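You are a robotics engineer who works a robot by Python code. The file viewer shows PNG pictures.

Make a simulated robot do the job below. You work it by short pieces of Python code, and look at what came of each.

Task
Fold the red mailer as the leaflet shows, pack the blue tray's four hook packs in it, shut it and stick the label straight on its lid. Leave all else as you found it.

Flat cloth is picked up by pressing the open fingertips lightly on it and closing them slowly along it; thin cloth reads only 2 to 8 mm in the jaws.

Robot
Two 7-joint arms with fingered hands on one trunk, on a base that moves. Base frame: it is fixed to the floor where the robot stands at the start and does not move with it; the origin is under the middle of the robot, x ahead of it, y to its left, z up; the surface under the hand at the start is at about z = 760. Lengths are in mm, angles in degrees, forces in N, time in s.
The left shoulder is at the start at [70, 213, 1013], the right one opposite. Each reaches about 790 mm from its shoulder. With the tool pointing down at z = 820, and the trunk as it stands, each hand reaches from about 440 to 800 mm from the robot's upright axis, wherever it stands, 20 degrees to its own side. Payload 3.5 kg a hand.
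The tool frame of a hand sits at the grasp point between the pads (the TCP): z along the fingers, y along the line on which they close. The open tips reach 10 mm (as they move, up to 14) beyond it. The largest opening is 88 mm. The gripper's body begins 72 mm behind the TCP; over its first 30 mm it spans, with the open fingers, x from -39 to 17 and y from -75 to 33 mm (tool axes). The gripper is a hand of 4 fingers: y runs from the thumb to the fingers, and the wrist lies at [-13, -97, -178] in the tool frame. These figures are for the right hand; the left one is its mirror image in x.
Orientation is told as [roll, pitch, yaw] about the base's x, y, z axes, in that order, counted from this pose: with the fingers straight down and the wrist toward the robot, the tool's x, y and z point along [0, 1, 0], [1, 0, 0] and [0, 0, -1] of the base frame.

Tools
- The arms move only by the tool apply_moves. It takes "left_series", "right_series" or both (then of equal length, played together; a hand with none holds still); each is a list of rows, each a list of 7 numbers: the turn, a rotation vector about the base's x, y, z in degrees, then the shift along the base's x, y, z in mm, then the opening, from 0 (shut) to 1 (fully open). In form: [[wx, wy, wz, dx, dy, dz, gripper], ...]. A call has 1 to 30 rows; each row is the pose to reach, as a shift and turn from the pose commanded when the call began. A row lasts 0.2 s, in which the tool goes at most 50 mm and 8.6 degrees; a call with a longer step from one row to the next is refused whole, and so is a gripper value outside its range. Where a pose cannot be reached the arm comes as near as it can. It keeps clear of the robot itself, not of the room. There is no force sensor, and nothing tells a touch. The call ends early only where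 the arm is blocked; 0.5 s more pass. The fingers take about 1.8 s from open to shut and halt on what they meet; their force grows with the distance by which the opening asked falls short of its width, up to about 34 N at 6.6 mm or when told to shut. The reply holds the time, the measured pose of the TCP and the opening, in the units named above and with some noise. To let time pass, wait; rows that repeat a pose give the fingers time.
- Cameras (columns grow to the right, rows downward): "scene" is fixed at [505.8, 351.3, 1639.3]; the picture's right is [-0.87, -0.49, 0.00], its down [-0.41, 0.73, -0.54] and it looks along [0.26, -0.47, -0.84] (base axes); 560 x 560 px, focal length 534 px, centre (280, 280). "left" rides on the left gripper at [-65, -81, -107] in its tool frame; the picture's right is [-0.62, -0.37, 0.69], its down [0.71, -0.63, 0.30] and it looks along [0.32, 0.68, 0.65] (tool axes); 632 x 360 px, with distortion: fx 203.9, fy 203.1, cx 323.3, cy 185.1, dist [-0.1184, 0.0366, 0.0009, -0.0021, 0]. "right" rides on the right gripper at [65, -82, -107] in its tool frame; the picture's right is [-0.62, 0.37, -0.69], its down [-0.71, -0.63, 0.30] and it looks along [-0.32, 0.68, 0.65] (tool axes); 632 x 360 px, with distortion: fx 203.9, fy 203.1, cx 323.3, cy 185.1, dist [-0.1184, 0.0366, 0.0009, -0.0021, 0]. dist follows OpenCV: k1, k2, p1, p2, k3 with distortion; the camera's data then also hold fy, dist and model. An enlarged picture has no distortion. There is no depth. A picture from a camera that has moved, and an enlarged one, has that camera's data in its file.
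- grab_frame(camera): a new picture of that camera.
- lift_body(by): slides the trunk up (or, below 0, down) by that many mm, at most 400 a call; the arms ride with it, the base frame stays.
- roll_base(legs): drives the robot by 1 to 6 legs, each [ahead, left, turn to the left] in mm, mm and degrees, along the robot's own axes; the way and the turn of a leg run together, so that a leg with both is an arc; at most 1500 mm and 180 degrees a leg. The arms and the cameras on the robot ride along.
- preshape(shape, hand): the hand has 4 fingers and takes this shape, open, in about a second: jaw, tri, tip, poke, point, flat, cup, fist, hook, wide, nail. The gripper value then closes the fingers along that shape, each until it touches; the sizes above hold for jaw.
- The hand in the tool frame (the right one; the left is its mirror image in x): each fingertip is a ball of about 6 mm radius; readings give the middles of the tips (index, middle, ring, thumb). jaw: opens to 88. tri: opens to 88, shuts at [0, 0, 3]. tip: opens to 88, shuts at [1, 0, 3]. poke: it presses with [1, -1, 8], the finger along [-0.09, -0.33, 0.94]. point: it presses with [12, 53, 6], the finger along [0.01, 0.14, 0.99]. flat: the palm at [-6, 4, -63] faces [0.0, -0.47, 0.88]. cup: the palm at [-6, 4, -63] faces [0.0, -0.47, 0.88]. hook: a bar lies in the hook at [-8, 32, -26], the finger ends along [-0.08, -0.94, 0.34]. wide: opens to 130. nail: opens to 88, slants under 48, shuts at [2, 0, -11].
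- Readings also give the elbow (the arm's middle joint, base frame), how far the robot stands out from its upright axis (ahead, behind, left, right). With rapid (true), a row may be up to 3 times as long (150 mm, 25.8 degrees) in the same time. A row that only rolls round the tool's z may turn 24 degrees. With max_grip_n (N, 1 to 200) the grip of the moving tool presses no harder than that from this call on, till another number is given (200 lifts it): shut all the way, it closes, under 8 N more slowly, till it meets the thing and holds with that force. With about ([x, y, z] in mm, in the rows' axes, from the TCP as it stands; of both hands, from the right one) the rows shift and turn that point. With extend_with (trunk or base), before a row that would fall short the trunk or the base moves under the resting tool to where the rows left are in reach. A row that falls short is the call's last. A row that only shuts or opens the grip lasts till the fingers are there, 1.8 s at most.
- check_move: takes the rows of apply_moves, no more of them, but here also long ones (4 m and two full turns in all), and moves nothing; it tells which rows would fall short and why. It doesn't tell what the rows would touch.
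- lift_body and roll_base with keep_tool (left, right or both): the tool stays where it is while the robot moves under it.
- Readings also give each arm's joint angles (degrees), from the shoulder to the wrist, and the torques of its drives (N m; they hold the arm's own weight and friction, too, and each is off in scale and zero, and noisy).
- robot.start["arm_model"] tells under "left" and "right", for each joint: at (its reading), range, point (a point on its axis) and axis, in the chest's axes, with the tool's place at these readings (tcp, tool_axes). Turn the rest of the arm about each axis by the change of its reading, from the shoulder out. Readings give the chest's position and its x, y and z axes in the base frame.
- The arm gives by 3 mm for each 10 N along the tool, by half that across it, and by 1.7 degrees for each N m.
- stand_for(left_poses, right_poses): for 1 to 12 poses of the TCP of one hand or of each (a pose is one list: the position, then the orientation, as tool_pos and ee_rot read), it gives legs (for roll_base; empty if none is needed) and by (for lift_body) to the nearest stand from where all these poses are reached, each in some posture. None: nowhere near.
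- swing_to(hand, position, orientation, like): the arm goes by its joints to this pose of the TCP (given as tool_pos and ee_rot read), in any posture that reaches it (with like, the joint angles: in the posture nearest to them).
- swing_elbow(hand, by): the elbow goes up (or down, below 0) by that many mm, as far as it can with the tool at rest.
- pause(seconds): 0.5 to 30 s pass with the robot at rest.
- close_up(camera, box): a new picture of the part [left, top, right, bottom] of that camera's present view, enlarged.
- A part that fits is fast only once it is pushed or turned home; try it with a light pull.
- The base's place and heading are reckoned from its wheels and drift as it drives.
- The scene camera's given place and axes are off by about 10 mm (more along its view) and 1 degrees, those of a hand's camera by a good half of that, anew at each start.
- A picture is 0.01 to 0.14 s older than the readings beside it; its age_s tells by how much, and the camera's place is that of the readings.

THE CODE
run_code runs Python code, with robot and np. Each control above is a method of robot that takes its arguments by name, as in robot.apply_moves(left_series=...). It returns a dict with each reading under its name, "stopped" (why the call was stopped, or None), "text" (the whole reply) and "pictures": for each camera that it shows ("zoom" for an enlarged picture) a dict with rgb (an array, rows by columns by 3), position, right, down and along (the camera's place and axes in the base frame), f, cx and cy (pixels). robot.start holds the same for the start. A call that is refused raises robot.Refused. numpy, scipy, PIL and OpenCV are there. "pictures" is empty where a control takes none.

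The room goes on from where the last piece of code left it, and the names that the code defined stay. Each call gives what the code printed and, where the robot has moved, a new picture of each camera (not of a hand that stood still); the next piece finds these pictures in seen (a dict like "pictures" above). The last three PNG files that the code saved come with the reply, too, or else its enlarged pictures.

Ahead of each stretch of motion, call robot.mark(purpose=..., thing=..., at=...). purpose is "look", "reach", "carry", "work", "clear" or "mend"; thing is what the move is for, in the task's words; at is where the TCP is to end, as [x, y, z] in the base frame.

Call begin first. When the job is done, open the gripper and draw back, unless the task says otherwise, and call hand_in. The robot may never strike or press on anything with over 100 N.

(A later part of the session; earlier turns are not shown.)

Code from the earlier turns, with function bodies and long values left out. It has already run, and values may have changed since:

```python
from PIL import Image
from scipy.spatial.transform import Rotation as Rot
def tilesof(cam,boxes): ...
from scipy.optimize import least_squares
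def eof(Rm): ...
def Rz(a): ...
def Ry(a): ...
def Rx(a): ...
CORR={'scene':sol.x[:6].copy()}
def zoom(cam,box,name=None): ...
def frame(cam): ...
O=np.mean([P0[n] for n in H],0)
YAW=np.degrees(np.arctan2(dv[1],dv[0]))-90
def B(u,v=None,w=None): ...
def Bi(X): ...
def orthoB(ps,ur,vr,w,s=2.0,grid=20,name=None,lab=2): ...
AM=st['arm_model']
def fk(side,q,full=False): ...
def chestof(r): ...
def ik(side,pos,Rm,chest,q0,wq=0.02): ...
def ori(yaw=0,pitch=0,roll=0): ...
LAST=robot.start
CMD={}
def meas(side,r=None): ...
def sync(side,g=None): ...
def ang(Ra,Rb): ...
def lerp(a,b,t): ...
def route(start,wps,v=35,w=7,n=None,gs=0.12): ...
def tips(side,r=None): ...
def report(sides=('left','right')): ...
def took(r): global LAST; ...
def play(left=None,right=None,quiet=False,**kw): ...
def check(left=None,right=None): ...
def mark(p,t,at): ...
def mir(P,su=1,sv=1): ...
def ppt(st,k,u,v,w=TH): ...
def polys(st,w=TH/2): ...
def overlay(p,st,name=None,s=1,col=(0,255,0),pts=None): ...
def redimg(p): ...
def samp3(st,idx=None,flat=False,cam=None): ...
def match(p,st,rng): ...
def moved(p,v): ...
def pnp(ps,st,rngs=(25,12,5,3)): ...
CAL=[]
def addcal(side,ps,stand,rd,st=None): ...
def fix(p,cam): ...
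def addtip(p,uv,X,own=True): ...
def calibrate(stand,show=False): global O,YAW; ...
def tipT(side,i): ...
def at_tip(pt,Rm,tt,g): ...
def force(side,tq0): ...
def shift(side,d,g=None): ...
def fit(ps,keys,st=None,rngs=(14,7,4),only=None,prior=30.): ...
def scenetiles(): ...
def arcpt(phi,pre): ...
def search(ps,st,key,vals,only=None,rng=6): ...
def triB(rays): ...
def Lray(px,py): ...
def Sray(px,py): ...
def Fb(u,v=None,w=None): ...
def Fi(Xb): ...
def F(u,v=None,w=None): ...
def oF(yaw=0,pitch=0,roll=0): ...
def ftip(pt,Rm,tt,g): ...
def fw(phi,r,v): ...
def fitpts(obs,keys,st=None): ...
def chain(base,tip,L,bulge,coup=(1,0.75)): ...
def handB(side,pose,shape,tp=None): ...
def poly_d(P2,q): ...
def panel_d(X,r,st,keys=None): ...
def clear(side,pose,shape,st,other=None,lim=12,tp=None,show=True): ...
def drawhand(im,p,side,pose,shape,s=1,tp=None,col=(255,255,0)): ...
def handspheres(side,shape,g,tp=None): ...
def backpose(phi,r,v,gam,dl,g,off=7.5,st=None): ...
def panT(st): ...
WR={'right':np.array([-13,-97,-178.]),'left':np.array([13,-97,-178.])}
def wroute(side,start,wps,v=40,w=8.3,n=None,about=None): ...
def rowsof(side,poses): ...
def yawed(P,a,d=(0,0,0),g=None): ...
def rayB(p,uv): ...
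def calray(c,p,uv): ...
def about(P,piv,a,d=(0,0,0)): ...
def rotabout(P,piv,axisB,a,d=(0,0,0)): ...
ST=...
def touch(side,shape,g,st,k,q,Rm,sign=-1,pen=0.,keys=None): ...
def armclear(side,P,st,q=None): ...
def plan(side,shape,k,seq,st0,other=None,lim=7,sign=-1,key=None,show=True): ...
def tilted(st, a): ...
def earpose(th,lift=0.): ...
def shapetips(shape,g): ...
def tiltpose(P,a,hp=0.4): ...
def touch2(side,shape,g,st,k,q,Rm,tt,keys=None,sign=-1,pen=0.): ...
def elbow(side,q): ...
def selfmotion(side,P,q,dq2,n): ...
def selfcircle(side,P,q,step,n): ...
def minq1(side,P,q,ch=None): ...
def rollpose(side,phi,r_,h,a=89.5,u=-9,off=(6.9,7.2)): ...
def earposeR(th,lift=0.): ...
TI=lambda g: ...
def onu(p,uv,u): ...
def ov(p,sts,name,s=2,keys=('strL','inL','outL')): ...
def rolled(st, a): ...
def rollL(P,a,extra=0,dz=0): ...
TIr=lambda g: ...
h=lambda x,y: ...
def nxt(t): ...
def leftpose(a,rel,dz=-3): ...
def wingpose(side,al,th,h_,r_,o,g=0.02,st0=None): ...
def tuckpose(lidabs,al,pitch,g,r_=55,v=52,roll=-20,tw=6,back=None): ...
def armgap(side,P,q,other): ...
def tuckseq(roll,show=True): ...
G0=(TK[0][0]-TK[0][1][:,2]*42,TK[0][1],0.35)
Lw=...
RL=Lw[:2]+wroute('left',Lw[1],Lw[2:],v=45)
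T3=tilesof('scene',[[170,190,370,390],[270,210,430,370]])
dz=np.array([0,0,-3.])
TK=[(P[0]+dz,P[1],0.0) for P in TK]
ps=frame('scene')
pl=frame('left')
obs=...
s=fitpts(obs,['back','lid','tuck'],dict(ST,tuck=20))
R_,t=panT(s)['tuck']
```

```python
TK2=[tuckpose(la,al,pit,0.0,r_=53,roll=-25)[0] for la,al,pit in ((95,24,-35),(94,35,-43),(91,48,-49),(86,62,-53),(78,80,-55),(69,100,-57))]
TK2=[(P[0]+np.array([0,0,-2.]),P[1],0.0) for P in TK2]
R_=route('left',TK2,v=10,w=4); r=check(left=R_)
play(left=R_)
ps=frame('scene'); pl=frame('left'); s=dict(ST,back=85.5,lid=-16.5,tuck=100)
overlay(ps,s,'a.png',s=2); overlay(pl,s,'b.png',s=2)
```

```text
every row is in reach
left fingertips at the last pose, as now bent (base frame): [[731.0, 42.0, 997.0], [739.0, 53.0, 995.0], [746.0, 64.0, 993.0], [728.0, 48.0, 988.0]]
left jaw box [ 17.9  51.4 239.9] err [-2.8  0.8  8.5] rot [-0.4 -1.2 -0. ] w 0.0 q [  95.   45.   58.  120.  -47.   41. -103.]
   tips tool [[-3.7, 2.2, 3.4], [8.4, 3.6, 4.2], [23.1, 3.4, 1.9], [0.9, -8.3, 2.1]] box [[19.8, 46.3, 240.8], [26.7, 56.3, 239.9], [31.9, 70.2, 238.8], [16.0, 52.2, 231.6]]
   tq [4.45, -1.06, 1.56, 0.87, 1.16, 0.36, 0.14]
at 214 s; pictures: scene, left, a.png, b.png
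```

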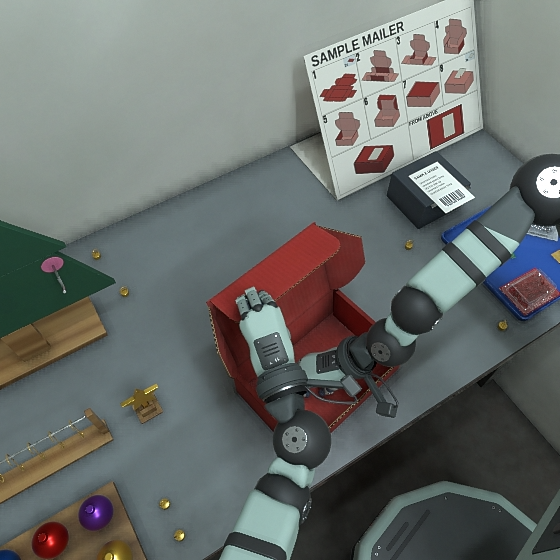

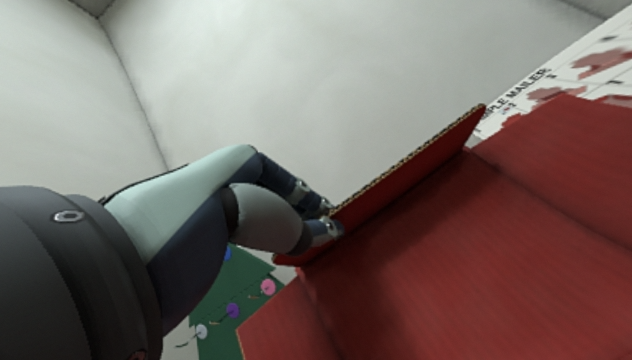

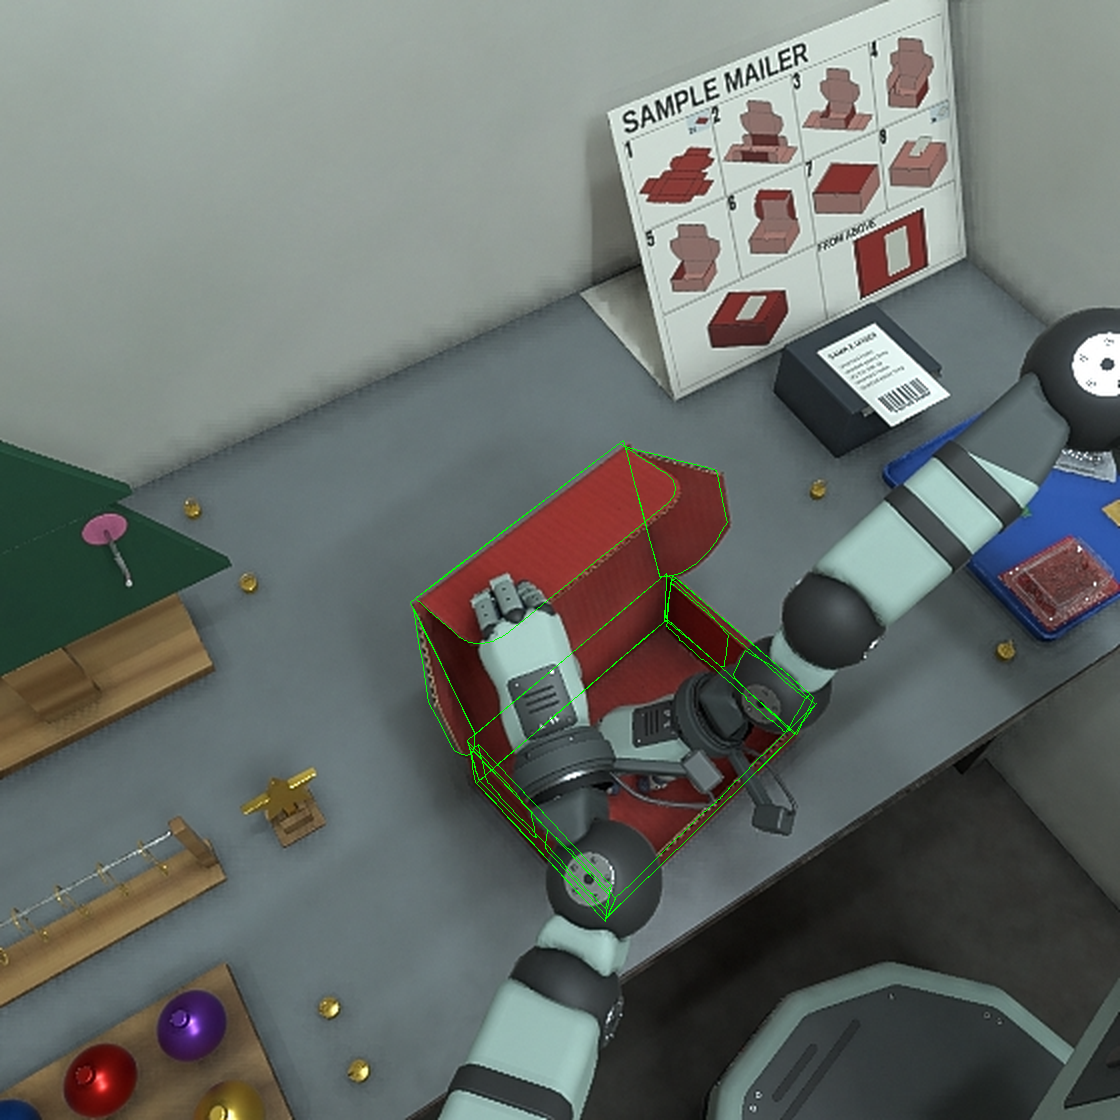

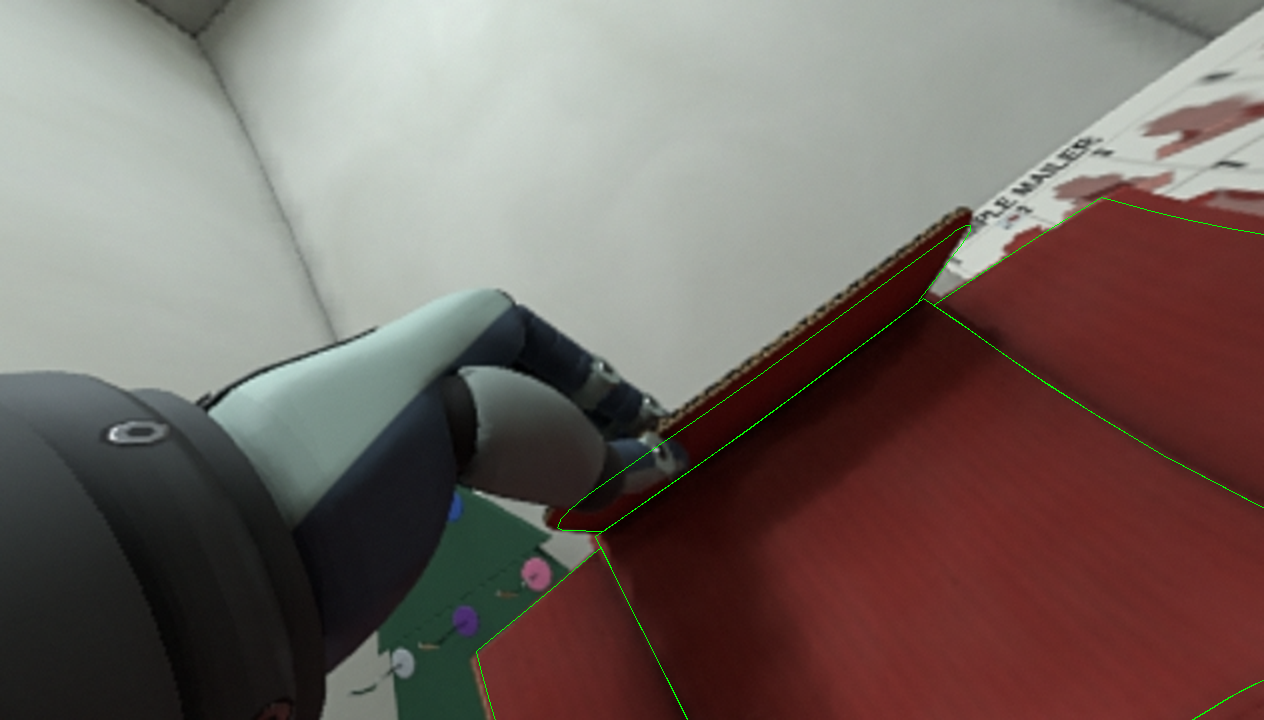

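```python
BK_=[tuckpose(la,al,pit,0.0,r_=53,roll=-25)[0] for la,al,pit in ((74,80,-55),(80,62,-51))]
BK_=[(P[0]+np.array([0,0,-2.]),P[1],0.0) for P in BK_]
E=BK_[-1]
mark('clear','tuck flap of the lid',E[0]-E[1][:,2]*60)
play(left=route('left',BK_,v=12),quiet=True)
play(left=[(E[0],E[1],0.35)],quiet=True)
play(left=route('left',[(E[0]-E[1][:,2]*60,E[1],0.45)],v=30))
ps=frame('scene'); pl=frame('left'); T3=tilesof('scene',[[170,190,370,390],[270,210,430,370]])
s=dict(ST,back=85.7,lid=-4.5,tuck=59)
s=fit(T3+[pl],['back','lid','tuck','wingR','wingL'],s,rngs=(10,6,3),only=['lid','tuck','wingR','wingL','back'])
overlay(ps,s,'a.png',s=2); overlay(pl,s,'b.png',s=2)
```

```text
left jaw box [-41.3  79.6 299.5] err [-3.7 -0.3  3.3] rot [-0.2  0.  -0.2] w 39.1 q [116.  60.  61. 137. -10.  47. -74.]
   tips tool [[-4.9, 25.2, 2.3], [10.0, 26.5, 3.4], [23.3, 26.1, 0.1], [0.5, -25.6, 2.2]] box [[-27.3, 70.9, 319.3], [-19.0, 83.2, 317.0], [-15.4, 96.4, 316.1], [-54.6, 82.4, 277.7]]
   tq [6.84, -1.87, 6.46, -0.3, -1.43, -0.07, 0.13]
{'back': 86.5, 'lid': -4.1, 'tuck': 60.7, 'wingR': 57.8, 'wingL': 58.3} 234 0.75
at 218 s; pictures: scene, left, a.png, b.png
```

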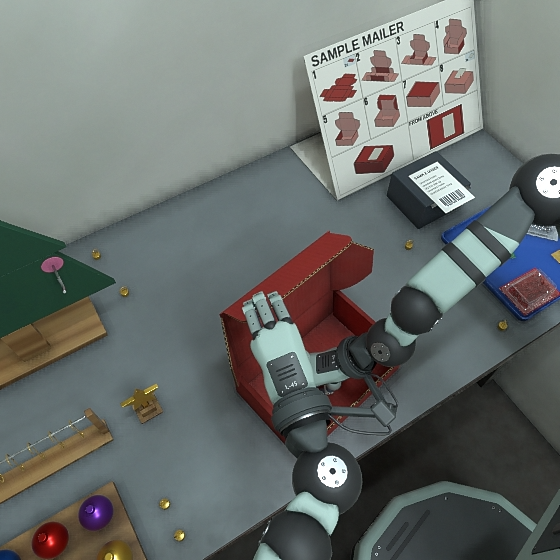

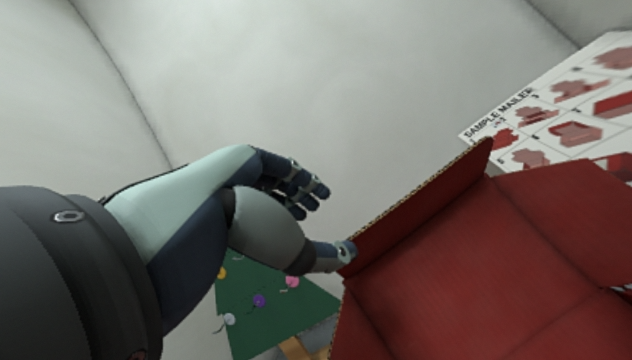

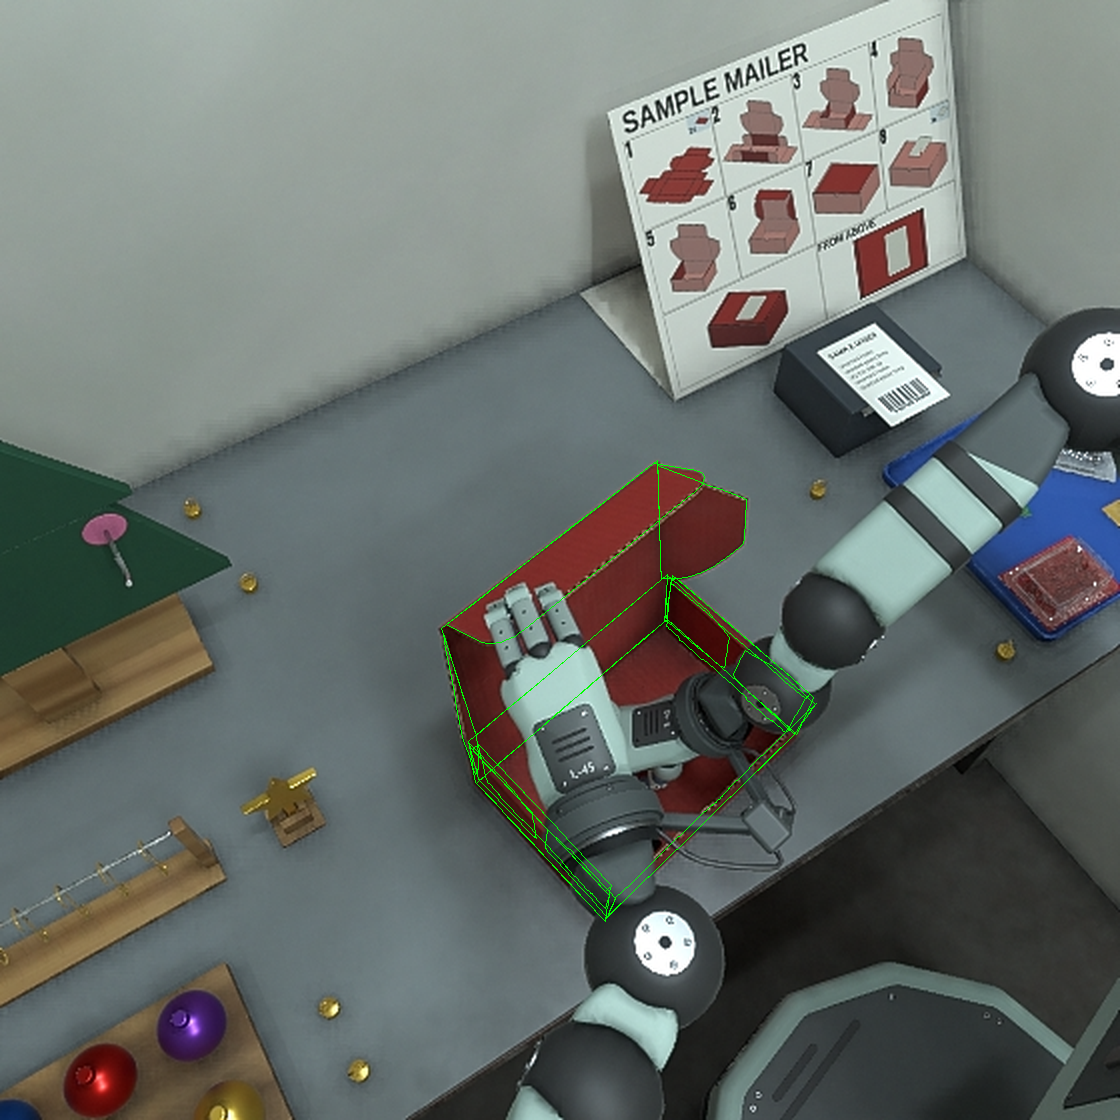

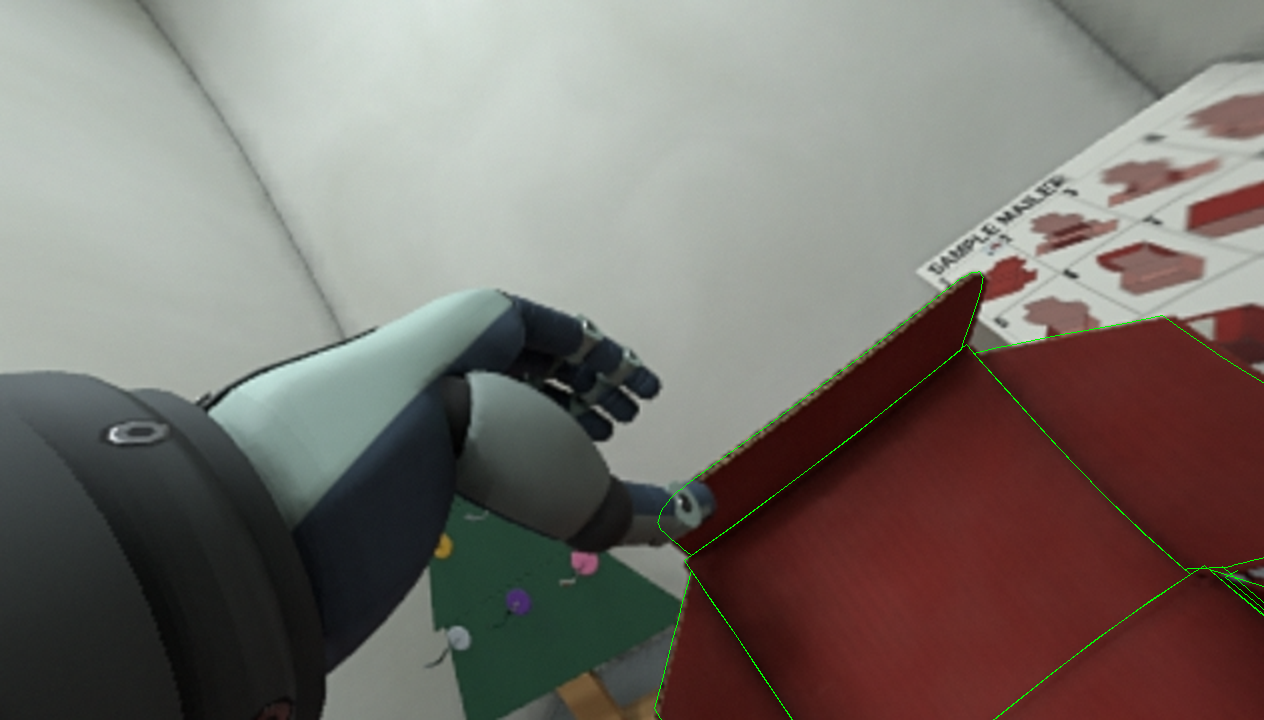

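```python
ST.update(s)
z=zoom('scene',[470,215,560,325]); Image.fromarray(z['rgb']).resize((1120,1120),Image.LANCZOS).save('a.png')
def posel(P): return list(map(float,P[0]))+list(map(float,eof(P[1])))
G=[(B(-246,-403,14),ori(-17),1),(B(-246,-403,120),ori(-17),1),(B(-131,-440,14),ori(-40),1),(B(-171,-558,14),ori(-65),1),(B(-285,-525,14),ori(-20),1),(B(-285,-525,120),ori(-20),1),(F(8,49,14),oF(0),1),(F(-10,49,110),oF(0),1),(B(-40,-444,58),ori(-15,-60),1),(F(-55,-27,95),oF(0,-60),1)]
for back in (0,80,120):
    ch=chestof(LAST); ch=(ch[0]-Rz(YAW)@np.array([back,0,0.]),ch[1]); print('back',back)
    for P in G:
        best=min((ik('right',P[0],P[1],ch,np.array(q0,float)) for q0 in ([110,20,20,110,-10,0,-30],[100,50,30,110,-20,-10,-30])),key=lambda z:z[1])
        print('  ',Bi(P[0]).round(),best[0].round(),round(best[1],1))
```

```text
back 0
   [-246. -403.   14.] [143.  38. -49. 140. -38.  35. -55.] 0.0
   [-246. -403.  120.] [124.   3. -83. 141. -81.  10. -39.] 15.0
   [-131. -440.   14.] [137.  30. -18. 120.  12.  27.   5.] 0.0
   [-171. -558.   14.] [137.  37. -26. 108.  18.  17.  19.] 0.0
   [-285. -525.   14.] [137.  42. -68. 121. -55.  18. -52.] 0.0
   [-285. -525.  120.] [160.  27. -79. 127. -44.   1. -48.] 0.0
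   [-57.  52.  14.] [118. -20.  42.  94.  47.  10.  26.] 0.0
   [-75.  53. 110.] [139. -20.  45. 103.  41.  -3.  31.] 0.0
   [ -40. -444.   58.] [ 166.  121.  -21.  104.  -48.   12. -131.] 0.0
   [-125.  -20.   95.] [101.   8.  41. 131.   0. 112. -42.] 45.6
back 80
   [-246. -403.   14.] [144.  37. -28. 129. -11.  30. -33.] 0.0
   [-246. -403.  120.] [162.  20. -37. 134. -11.  14. -25.] 0.0
   [-131. -440.   14.] [130.  32.  -4. 103.  21.  16.   5.] 0.0
   [-171. -558.   14.] [129.  40.  -8.  92.  30.   8.  17.] 0.0
   [-285. -525.   14.] [141.  41. -51. 114. -33.  16. -40.] 0.0
   [-285. -525.  120.] [160.  28. -60. 119. -28.   2. -36.] 0.0
   [-57.  52.  14.] [111. -20.  36.  73.  42.   1.  12.] 0.0
   [-75.  53. 110.] [130. -20.  37.  84.  39.  -9.  19.] 0.0
   [ -40. -444.   58.] [ 79.  57.  34.  82. -73.  43. -94.] 0.0
   [-125.  -20.   95.] [ 97.   4.  41. 115.  -0. 112. -41.] 8.3
back 120
   [-246. -403.   14.] [139.  33. -22. 122.  -8.  26. -25.] 0.0
   [-246. -403.  120.] [159.  22. -29. 127.  -5.  11. -20.] 0.0
   [-131. -440.   14.] [124.  32.   2.  93.  24.  11.   4.] 0.0
   [-171. -558.   14.] [122.  39.  -0.  81.  33.   3.  14.] 0.0
   [-285. -525.   14.] [142.  42. -42. 109. -23.  13. -36.] 0.0
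   [-285. -525.  120.] [159.  30. -50. 114. -20.   0. -32.] 0.0
   [-57.  52.  14.] [105. -20.  36.  58.  42.  -4.   3.] 0.0
   [-75.  53. 110.] [124. -20.  35.  71.  39. -13.  11.] 0.0
   [ -40. -444.   58.] [ 98.  21. -20.  80. -35.  79. -17.] 0.0
   [-125.  -20.   95.] [ 98.   2.  38. 107.  -7. 108. -44.] 0.0
at 218 s; pictures: a.png
```

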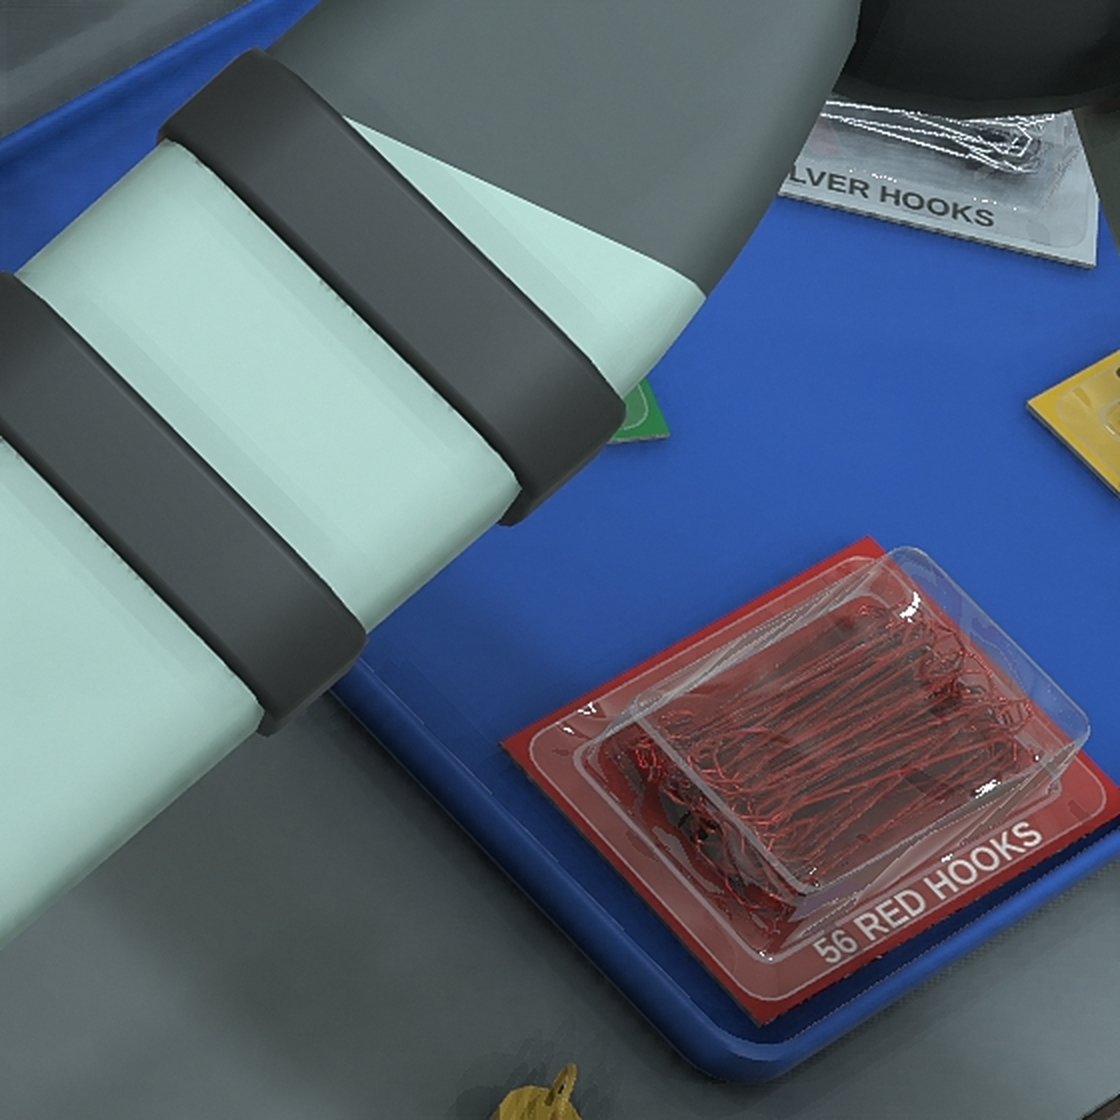

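```python
def closepose(side,th,al,back=91.,r_=28,hv=(112,52),vf=80,tk=63,lift=0.,st0=None):
    sg=1 if side=='left' else -1; k='wingL' if sg>0 else 'wingR'
    s=dict(st0 or ST); s.update({'back':back,'lid':th+90-back,'wingL':al,'wingR':al,'tuck':tk})
    f=Fi(ppt(s,'tuck',310.3+r_,sg*vf,-6.4-lift)); t=Fi(ppt(s,k,157+hv[0],sg*(106.3+hv[1]),-6.8))
    R_=panT(s)['tuck'][0]; R_=Rz(-s['dyaw'])@R_; xa=-R_[:,0]*sg      # along the tuck
    y=f-t; dist=np.linalg.norm(y); y/=dist; x=xa-(xa@y)*y; x/=np.linalg.norm(x); z=np.cross(x,y)
    Rm=Rz(YAW+s['dyaw'])@np.c_[x,y,z]
    return (F((f+t)/2)-Rm@np.array([0,0,2.8]),Rm,float((dist-13)/87)),s
for side in ('left','right'):
    for th in (-5,20,55):
        P,s=closepose(side,th,90); print(side,th,Fi(Bi(P[0])).round(),round(P[2],2),Fi(Bi(P[0]+P[1]@WR[side])).round(),end=''); clear(side,P,'jaw',s,lim=10)
def margin(side,P,ch,seeds):
    rg=np.array(AM[side]['range']); cp,cR=ch; pc=cR.T@(P[0]-cp); Rc=cR.T@P[1]; mid=rg.mean(1); hw=(rg[:,1]-rg[:,0])/2
    rg2=rg.copy(); rg2[1,1]=85; rg2[3,0]=25; rg2[5]=[-92,92]
    def f(q):
        p,R_=fk(side,q); m=np.minimum(q-rg2[:,0],rg2[:,1]-q)
        return np.r_[p-pc,3*np.degrees(Rot.from_matrix(R_@Rc.T).as_rotvec()),0.02*np.maximum(0,25-m)]
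    best=None
    for q0 in seeds:
        s=least_squares(f,np.array(q0,float),max_nfev=40); m=np.minimum(s.x-rg2[:,0],rg2[:,1]-s.x).min()-np.linalg.norm(s.fun[:6])*3
        if best is None or m>best[0]: best=(m,s.x)
    return best
Ly=lambda a:Ry(a)
KP=[('red',B(-246,-403,120),ori(-17)),('gold',B(-285,-525,120),ori(-20)),('silv',B(-171,-558,14),ori(-65)),('plL',F(8,49,14),oF(0)),('plLh',F(-10,49,110),oF(0)),
    ('lab',B(-40,-444,58),ori(-15,-55,25)),('labP',F(-55,-27,105),oF(0,-55,25)),('tk',F(-95,-10,120),oF(35,-30))]
KP=[('right',n,(p,R_,1)) for n,p,R_ in KP]+[(sd,'c%d'%th,closepose(sd,th,90)[0]) for sd in('left','right') for th in (-5,55)]+[('left','blk',(F(100,30,60),oF(-60,-10),0))]
c0=chestof(LAST)
for back,lat,up in ((0,0,0),(80,0,0),(80,60,0),(110,60,0),(80,60,60),(60,60,80)):
    ch=(c0[0]+Rz(YAW)@np.array([-back,lat,up]),c0[1])
    print((back,lat,up),{sd[0]+n:round(margin(sd,P,ch,([110,25,20,105,-10,0,-30],[85,55,55,85,-30,-45,-90]))[0]) for sd,n,P in KP})
```

```text
left -5 [ 53.  99. 225.] 0.72 [ 61. 302. 212.]    left lid:tip2 3 | tuck:tip0 -1,tip1 -0,tip2 1,mid0 6 | wingL:tip3 1
left 20 [ -6.  99. 201.] 0.72 [  7. 302. 193.]    left lid:tip2 3 | tuck:tip0 -1,tip1 -0,tip2 1,mid0 6 | wingL:tip3 1
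left 55 [-61.  99. 132.] 0.72 [-46. 302. 132.]    left lid:tip2 3 | tuck:tip0 -1,tip1 -0,tip2 1,mid0 6 | wingL:tip3 1
right -5 [ 53. -99. 225.] 0.72 [  61. -302.  212.]    right lid:tip2 3 | tuck:tip0 -1,tip1 -0,tip2 1,mid0 6 | wingR:tip3 1
right 20 [ -6. -99. 201.] 0.72 [   7. -302.  193.]    right lid:tip2 3 | tuck:tip0 -1,tip1 -0,tip2 1,mid0 6 | wingR:tip3 1
right 55 [-61. -99. 132.] 0.72 [ -46. -302.  132.]    right lid:tip2 3 | tuck:tip0 -1,tip1 -0,tip2 1,mid0 6 | wingR:tip3 1
(0, 0, 0) {'rred': -3, 'rgold': 18, 'rsilv': 27, 'rplL': 14, 'rplLh': 14, 'rlab': 8, 'rlabP': -1, 'rtk': -2, 'lc-5': 30, 'lc55': 25, 'rc-5': 34, 'rc55': 25, 'lblk': 46}
(80, 0, 0) {'rred': 10, 'rgold': 25, 'rsilv': 25, 'rplL': 16, 'rplLh': 15, 'rlab': 20, 'rlabP': 20, 'rtk': 12, 'lc-5': -2, 'lc55': 18, 'rc-5': 25, 'rc55': 30, 'lblk': 22}
(80, 60, 0) {'rred': 21, 'rgold': 24, 'rsilv': 25, 'rplL': 25, 'rplLh': 25, 'rlab': 21, 'rlabP': 21, 'rtk': 9, 'lc-5': 6, 'lc55': 28, 'rc-5': 17, 'rc55': 25, 'lblk': 15}
(110, 60, 0) {'rred': 13, 'rgold': 25, 'rsilv': 25, 'rplL': 25, 'rplLh': 24, 'rlab': 24, 'rlabP': 25, 'rtk': 15, 'lc-5': -55, 'lc55': 20, 'rc-5': -16, 'rc55': 19, 'lblk': -35}
(80, 60, 60) {'rred': 23, 'rgold': 25, 'rsilv': 25, 'rplL': 25, 'rplLh': 25, 'rlab': -7, 'rlabP': 25, 'rtk': 15, 'lc-5': -22, 'lc55': 21, 'rc-5': 11, 'rc55': 18, 'lblk': 2}
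(60, 60, 80) {'rred': 21, 'rgold': 25, 'rsilv': 25, 'rplL': 25, 'rplLh': 25, 'rlab': -13, 'rlabP': 25, 'rtk': 14, 'lc-5': 6, 'lc55': 24, 'rc-5': 15, 'rc55': 19, 'lblk': 15}
at 218 s; pictures: none, as the robot has not moved
```

```python
Lw=[(F(-15,130,290),oF(-35,-52,-15),0.55),(F(-15,185,255),oF(-62,-48,0),0.7)]
RL=wroute('left','left',Lw,v=40)
Rw=[(F(-16,18,60),oF(44,0),0.3),(F(-26,0,112),oF(38,0),0.35),(F(-60,-150,135),oF(18,0),0.55),(B(-175,-385,140),ori(-12,-5),0.8)]
RR=[CMD['right']]*1+wroute('right','right',Rw,v=45)
for i in range(max(len(RL),len(RR))):
    a,b=RL[min(i,len(RL)-1)],RR[min(i,len(RR)-1)]
    Da=clear('left',a,'jaw',ST,other=(b,'jaw'),show=False); Db=clear('right',b,'jaw',ST,show=False)
    print(i,{k:round(float(v.min())) for k,v in Da.items() if v.min()<30},{k:round(float(v.min())) for k,v in Db.items() if v.min()<25})
r=check(left=RL,right=RR)
```

```text
0 {} {'floor': -7, 'table': -9}
1 {} {}
2 {} {}
3 {} {}
4 {} {}
5 {} {}
6 {} {}
7 {} {}
8 {} {}
9 {} {}
10 {} {}
11 {} {}
12 {} {}
right hand would fall short: row 10, 11 (row 10: joint 4 at its end (1 is at the shoulder); short by 34.0 mm and 4.0 degrees; another posture of the arm reaches the last pose; with extend_with the robot looks for a place from which the rows are in reach)
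left fingertips at the last pose, as now bent (base frame): [[671.0, 183.0, 1036.0], [685.0, 185.0, 1037.0], [698.0, 190.0, 1039.0], [670.0, 218.0, 999.0]]
right fingertips at the last pose, as now bent (base frame): [[459.0, -338.0, 903.0], [455.0, -351.0, 903.0], [450.0, -366.0, 905.0], [433.0, -331.0, 902.0]]
at 218 s; pictures: scene
```

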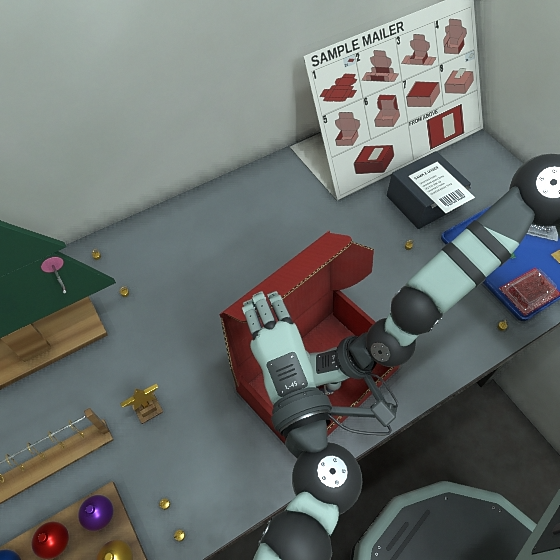

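```python
Rw=[(F(-16,18,60),oF(44,0),0.3),(F(-26,0,112),oF(38,0),0.35),(F(-32,-150,122),oF(20,2),0.55),(B(-125,-400,118),ori(-12,2),0.8)]
RR=[CMD['right']]*1+wroute('right','right',Rw,v=45)
for b in RR: Db=clear('right',b,'jaw',ST,show=False); print({k:round(float(v.min())) for k,v in Db.items() if v.min()<30},end=' ')
r=check(left=RL,right=RR)
assert 'short' not in r['text']
mark('reach','hook packs in the blue tray',B(-195,-340,118))
play(left=RL,right=RR,quiet=True)
T3=tilesof('scene',[[170,190,370,390],[270,210,430,370],[230,330,410,480]])
st=fit(T3,['du','dv','dyaw','back','lid','tuck','wingR','wingL'],ST,rngs=(7,4,3),only=['floor','lid','tuck','wingR','wingL','back'],prior=4.)
overlay(frame('scene'),st,'a.png',s=2)
before=LAST['robot x, y, heading']
took(robot.roll_base(legs=[[-70,60,0]])); print(before,LAST['robot x, y, heading'],LAST['stopped'])
sync('left'); sync('right'); report()
```

```text
{'floor': -7, 'front': 25, 'table': -9} {'floor': 27, 'table': 29} {} {} {} {'strR': 30, 'inR': 30} {'wingR': 11} {'wingR': 27} {} {} {} {} {} every row is in reach
left fingertips at the last pose, as now bent (base frame): [[671.0, 183.0, 1036.0], [685.0, 185.0, 1037.0], [698.0, 190.0, 1039.0], [670.0, 218.0, 999.0]]
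right fingertips at the last pose, as now bent (base frame): [[504.0, -364.0, 879.0], [500.0, -377.0, 879.0], [496.0, -391.0, 881.0], [479.0, -357.0, 881.0]]
{'du': -69.9, 'dv': 5.9, 'dyaw': -4.5, 'back': 84.6, 'lid': -1.8, 'tuck': 59.0, 'wingR': 54.7, 'wingL': 59.1} 249 0.23
[161.5, 127.7, -13.0] [108.4, 196.5, -13.0] None
left jaw box [-141.3  246.5  255.4] err [0. 0. 0.] rot [0. 0. 0.] w 60.8 q [120.  80.  55. 113.  -2. -34. -90.]
   tips tool [[-4.6, 37.8, 4.2], [10.0, 36.5, 2.9], [22.8, 36.6, 0.0], [0.3, -37.8, 1.6]] box [[-133.9, 218.7, 280.8], [-121.3, 226.3, 280.6], [-110.4, 233.4, 282.5], [-151.0, 268.6, 226.3]]
   tq [5.46, -4.44, 7.4, -0.24, -1.67, -0.13, 0.12]
right jaw box [-196.6 -342.9  119.8] err [0. 0. 0.] rot [0. 0. 0.] w 69.4 q [147.  87.  44. 122.  74.  16. -47.]
   tips tool [[5.0, 40.9, 3.1], [-9.9, 41.9, 3.1], [-23.4, 40.1, 0.8], [-0.2, -41.8, 2.1]] box [[-155.7, -346.3, 115.3], [-157.7, -361.1, 115.2], [-162.2, -374.0, 117.5], [-237.6, -334.4, 119.3]]
   tq [6.36, -9.79, 6.3, -0.51, -0.68, 0.25, 0.09]
at 223 s; pictures: scene, right, left, a.png
```

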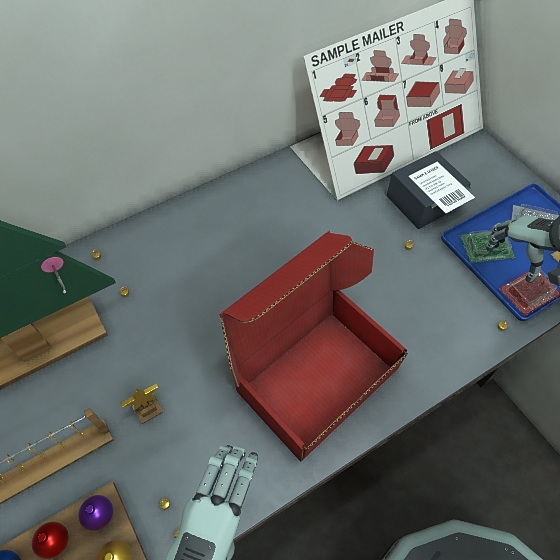

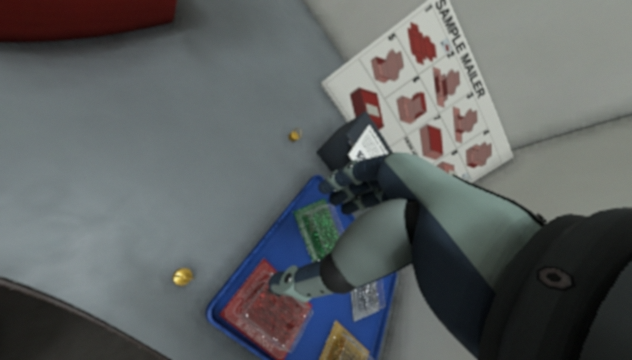

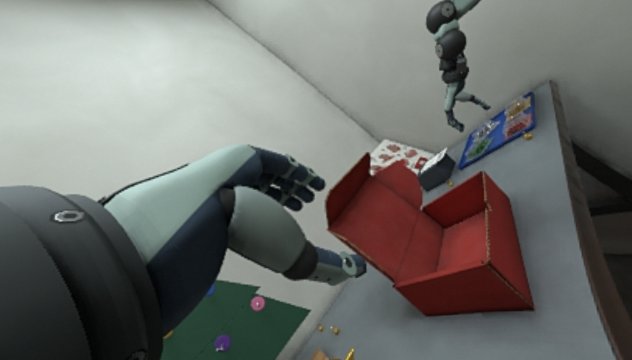

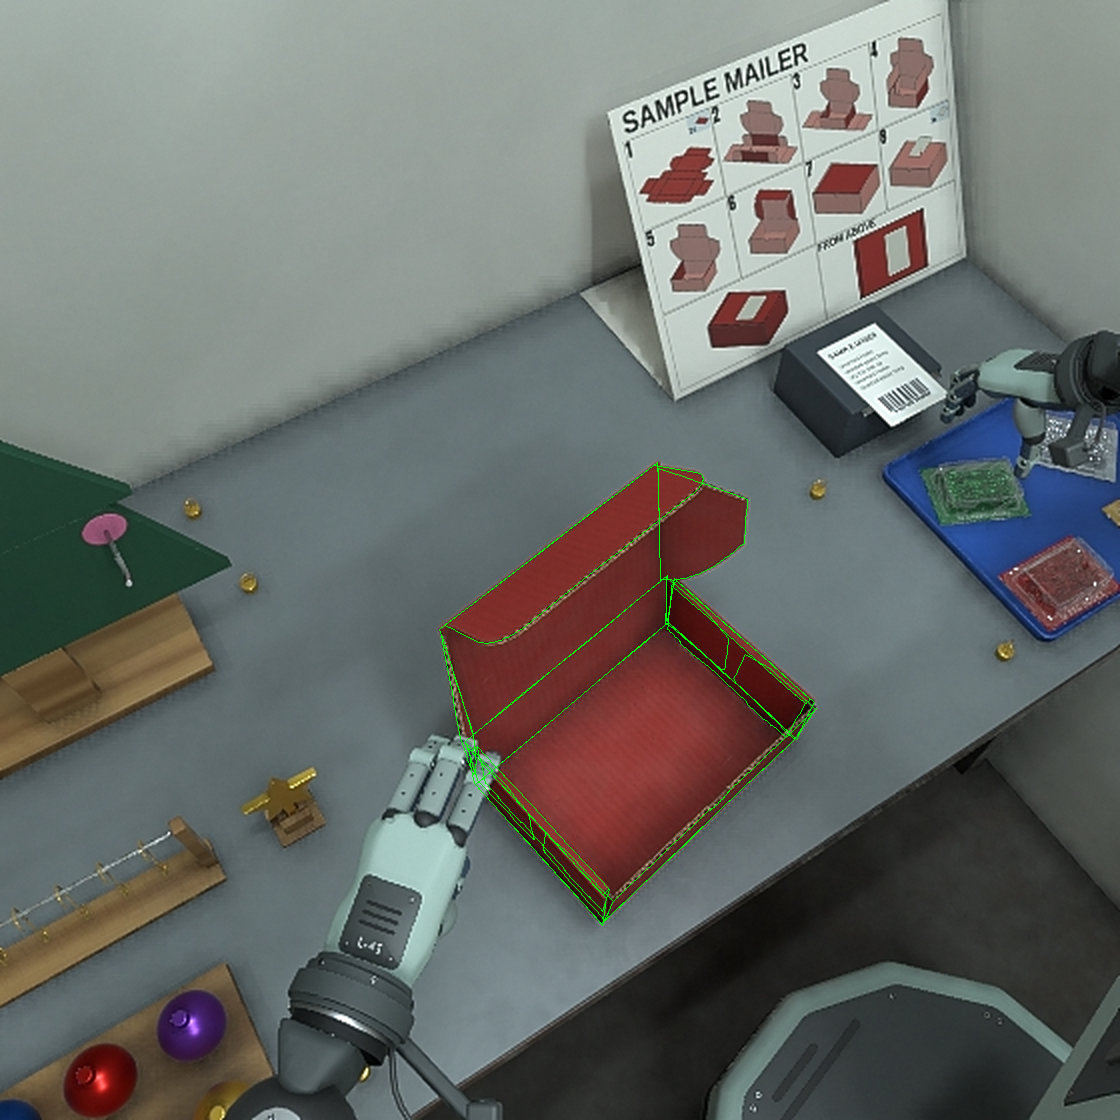

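```python
ST.update(st)
T4=tilesof('scene',[[200,220,390,410],[220,330,420,470]])
pl=frame('left'); pr=frame('right'); ps=frame('scene')
overlay(pl,ST,'b.png',s=2)
zl=zoom('left',[320,130,545,330]); overlay(zl,ST,'a.png',s=2)
pts=[B(-15,-333,7),B(-247,-303,7)]+[B(u,v,4) for u,v in ((-74,-427),(-128,-383),(-187,-454),(-200,-369),(-227,-458),(-266,-349),(-292,-438),(-234,-508),(-228,-547),(-198,-610))]
overlay(pr,ST,'c.png',s=2,pts=pts)
print(len(CAL),[(c['side'],c['stand']) for c in CAL],CORR,O,YAW)
```

```text
7 [('left', 0), ('right', 0), ('left', 1), ('right', 1), ('left', 1), ('right', 1), ('right', 1)] {'scene': array([6.44, 0.08, 0.75, 0.51, 0.12, 0.66]), 'left': array([ 0.23,  2.75, -0.77, -0.05,  0.12, -0.1 ]), 'right': array([ 4.34, -2.71,  2.83,  0.54,  0.06,  0.05])} [701.28   2.03 762.85] -12.726140374107803
at 223 s; pictures: b.png, a.png, c.png
```

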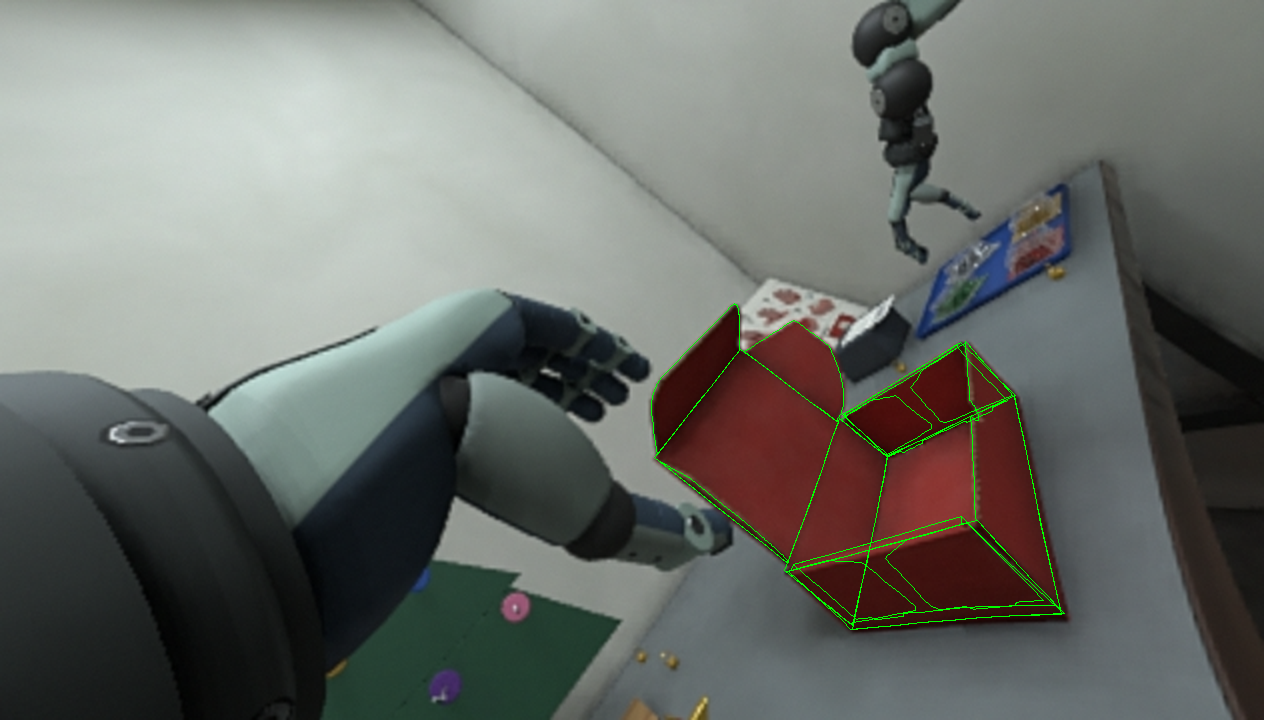

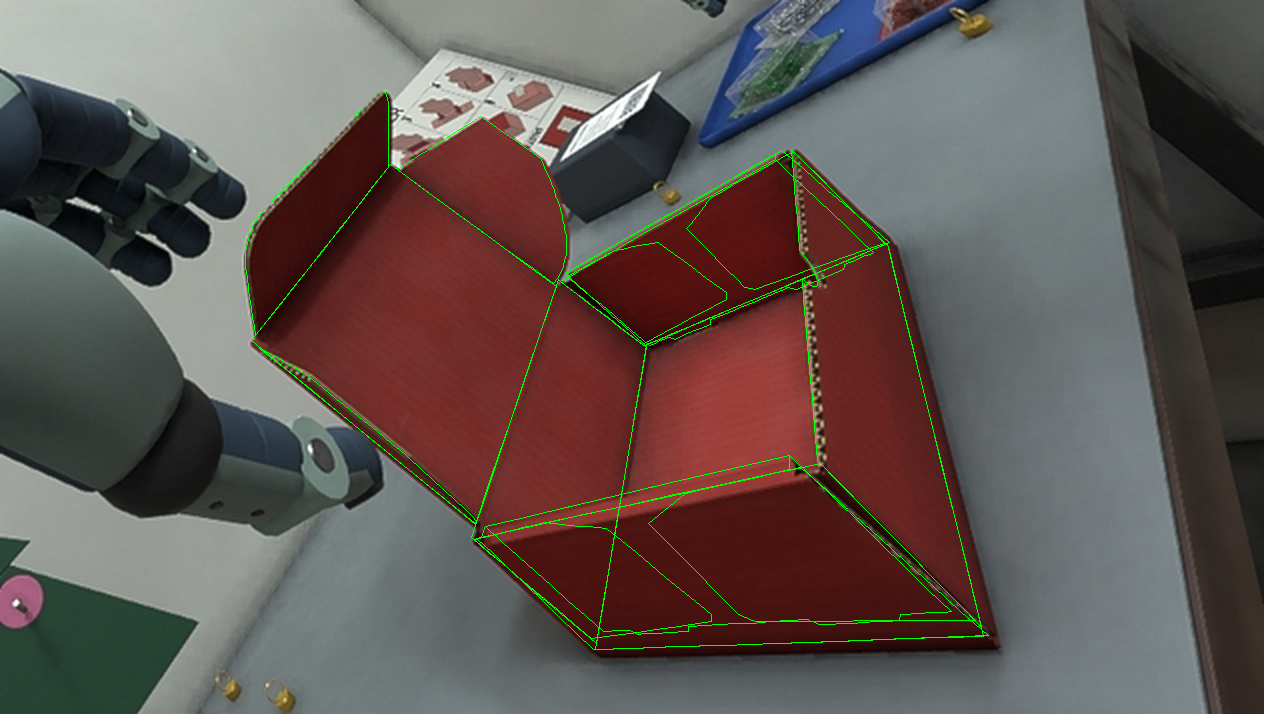

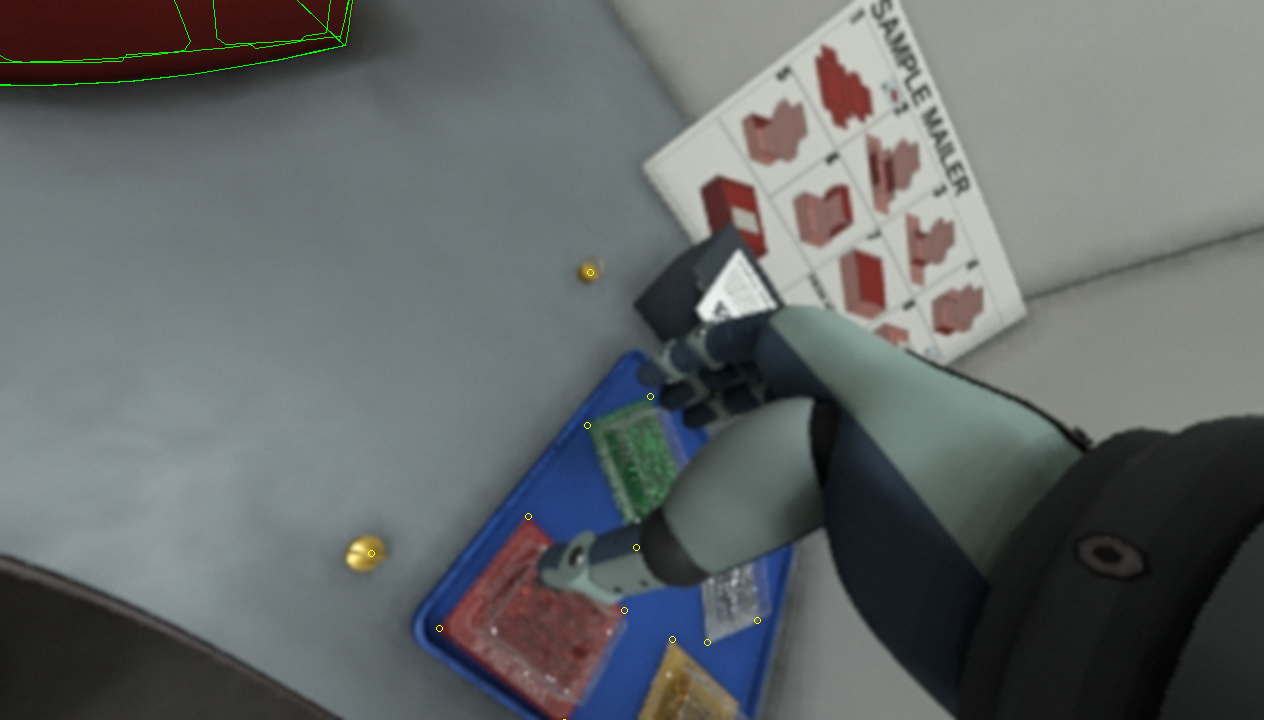

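```python
zr=zoom('right',[205,245,385,360]); Image.fromarray(zr['rgb']).resize((1264,714),Image.LANCZOS).save('a.png')
zl=zoom('left',[455,85,540,170]); Image.fromarray(zl['rgb']).resize((1264,714),Image.LANCZOS).save('b.png')
im=orthoB([zr],(-350,-170),(-620,-330),4,s=4,grid=20,name='c.png')
ZS=z
```

```text
at 223 s; pictures: a.png, b.png, c.png
```

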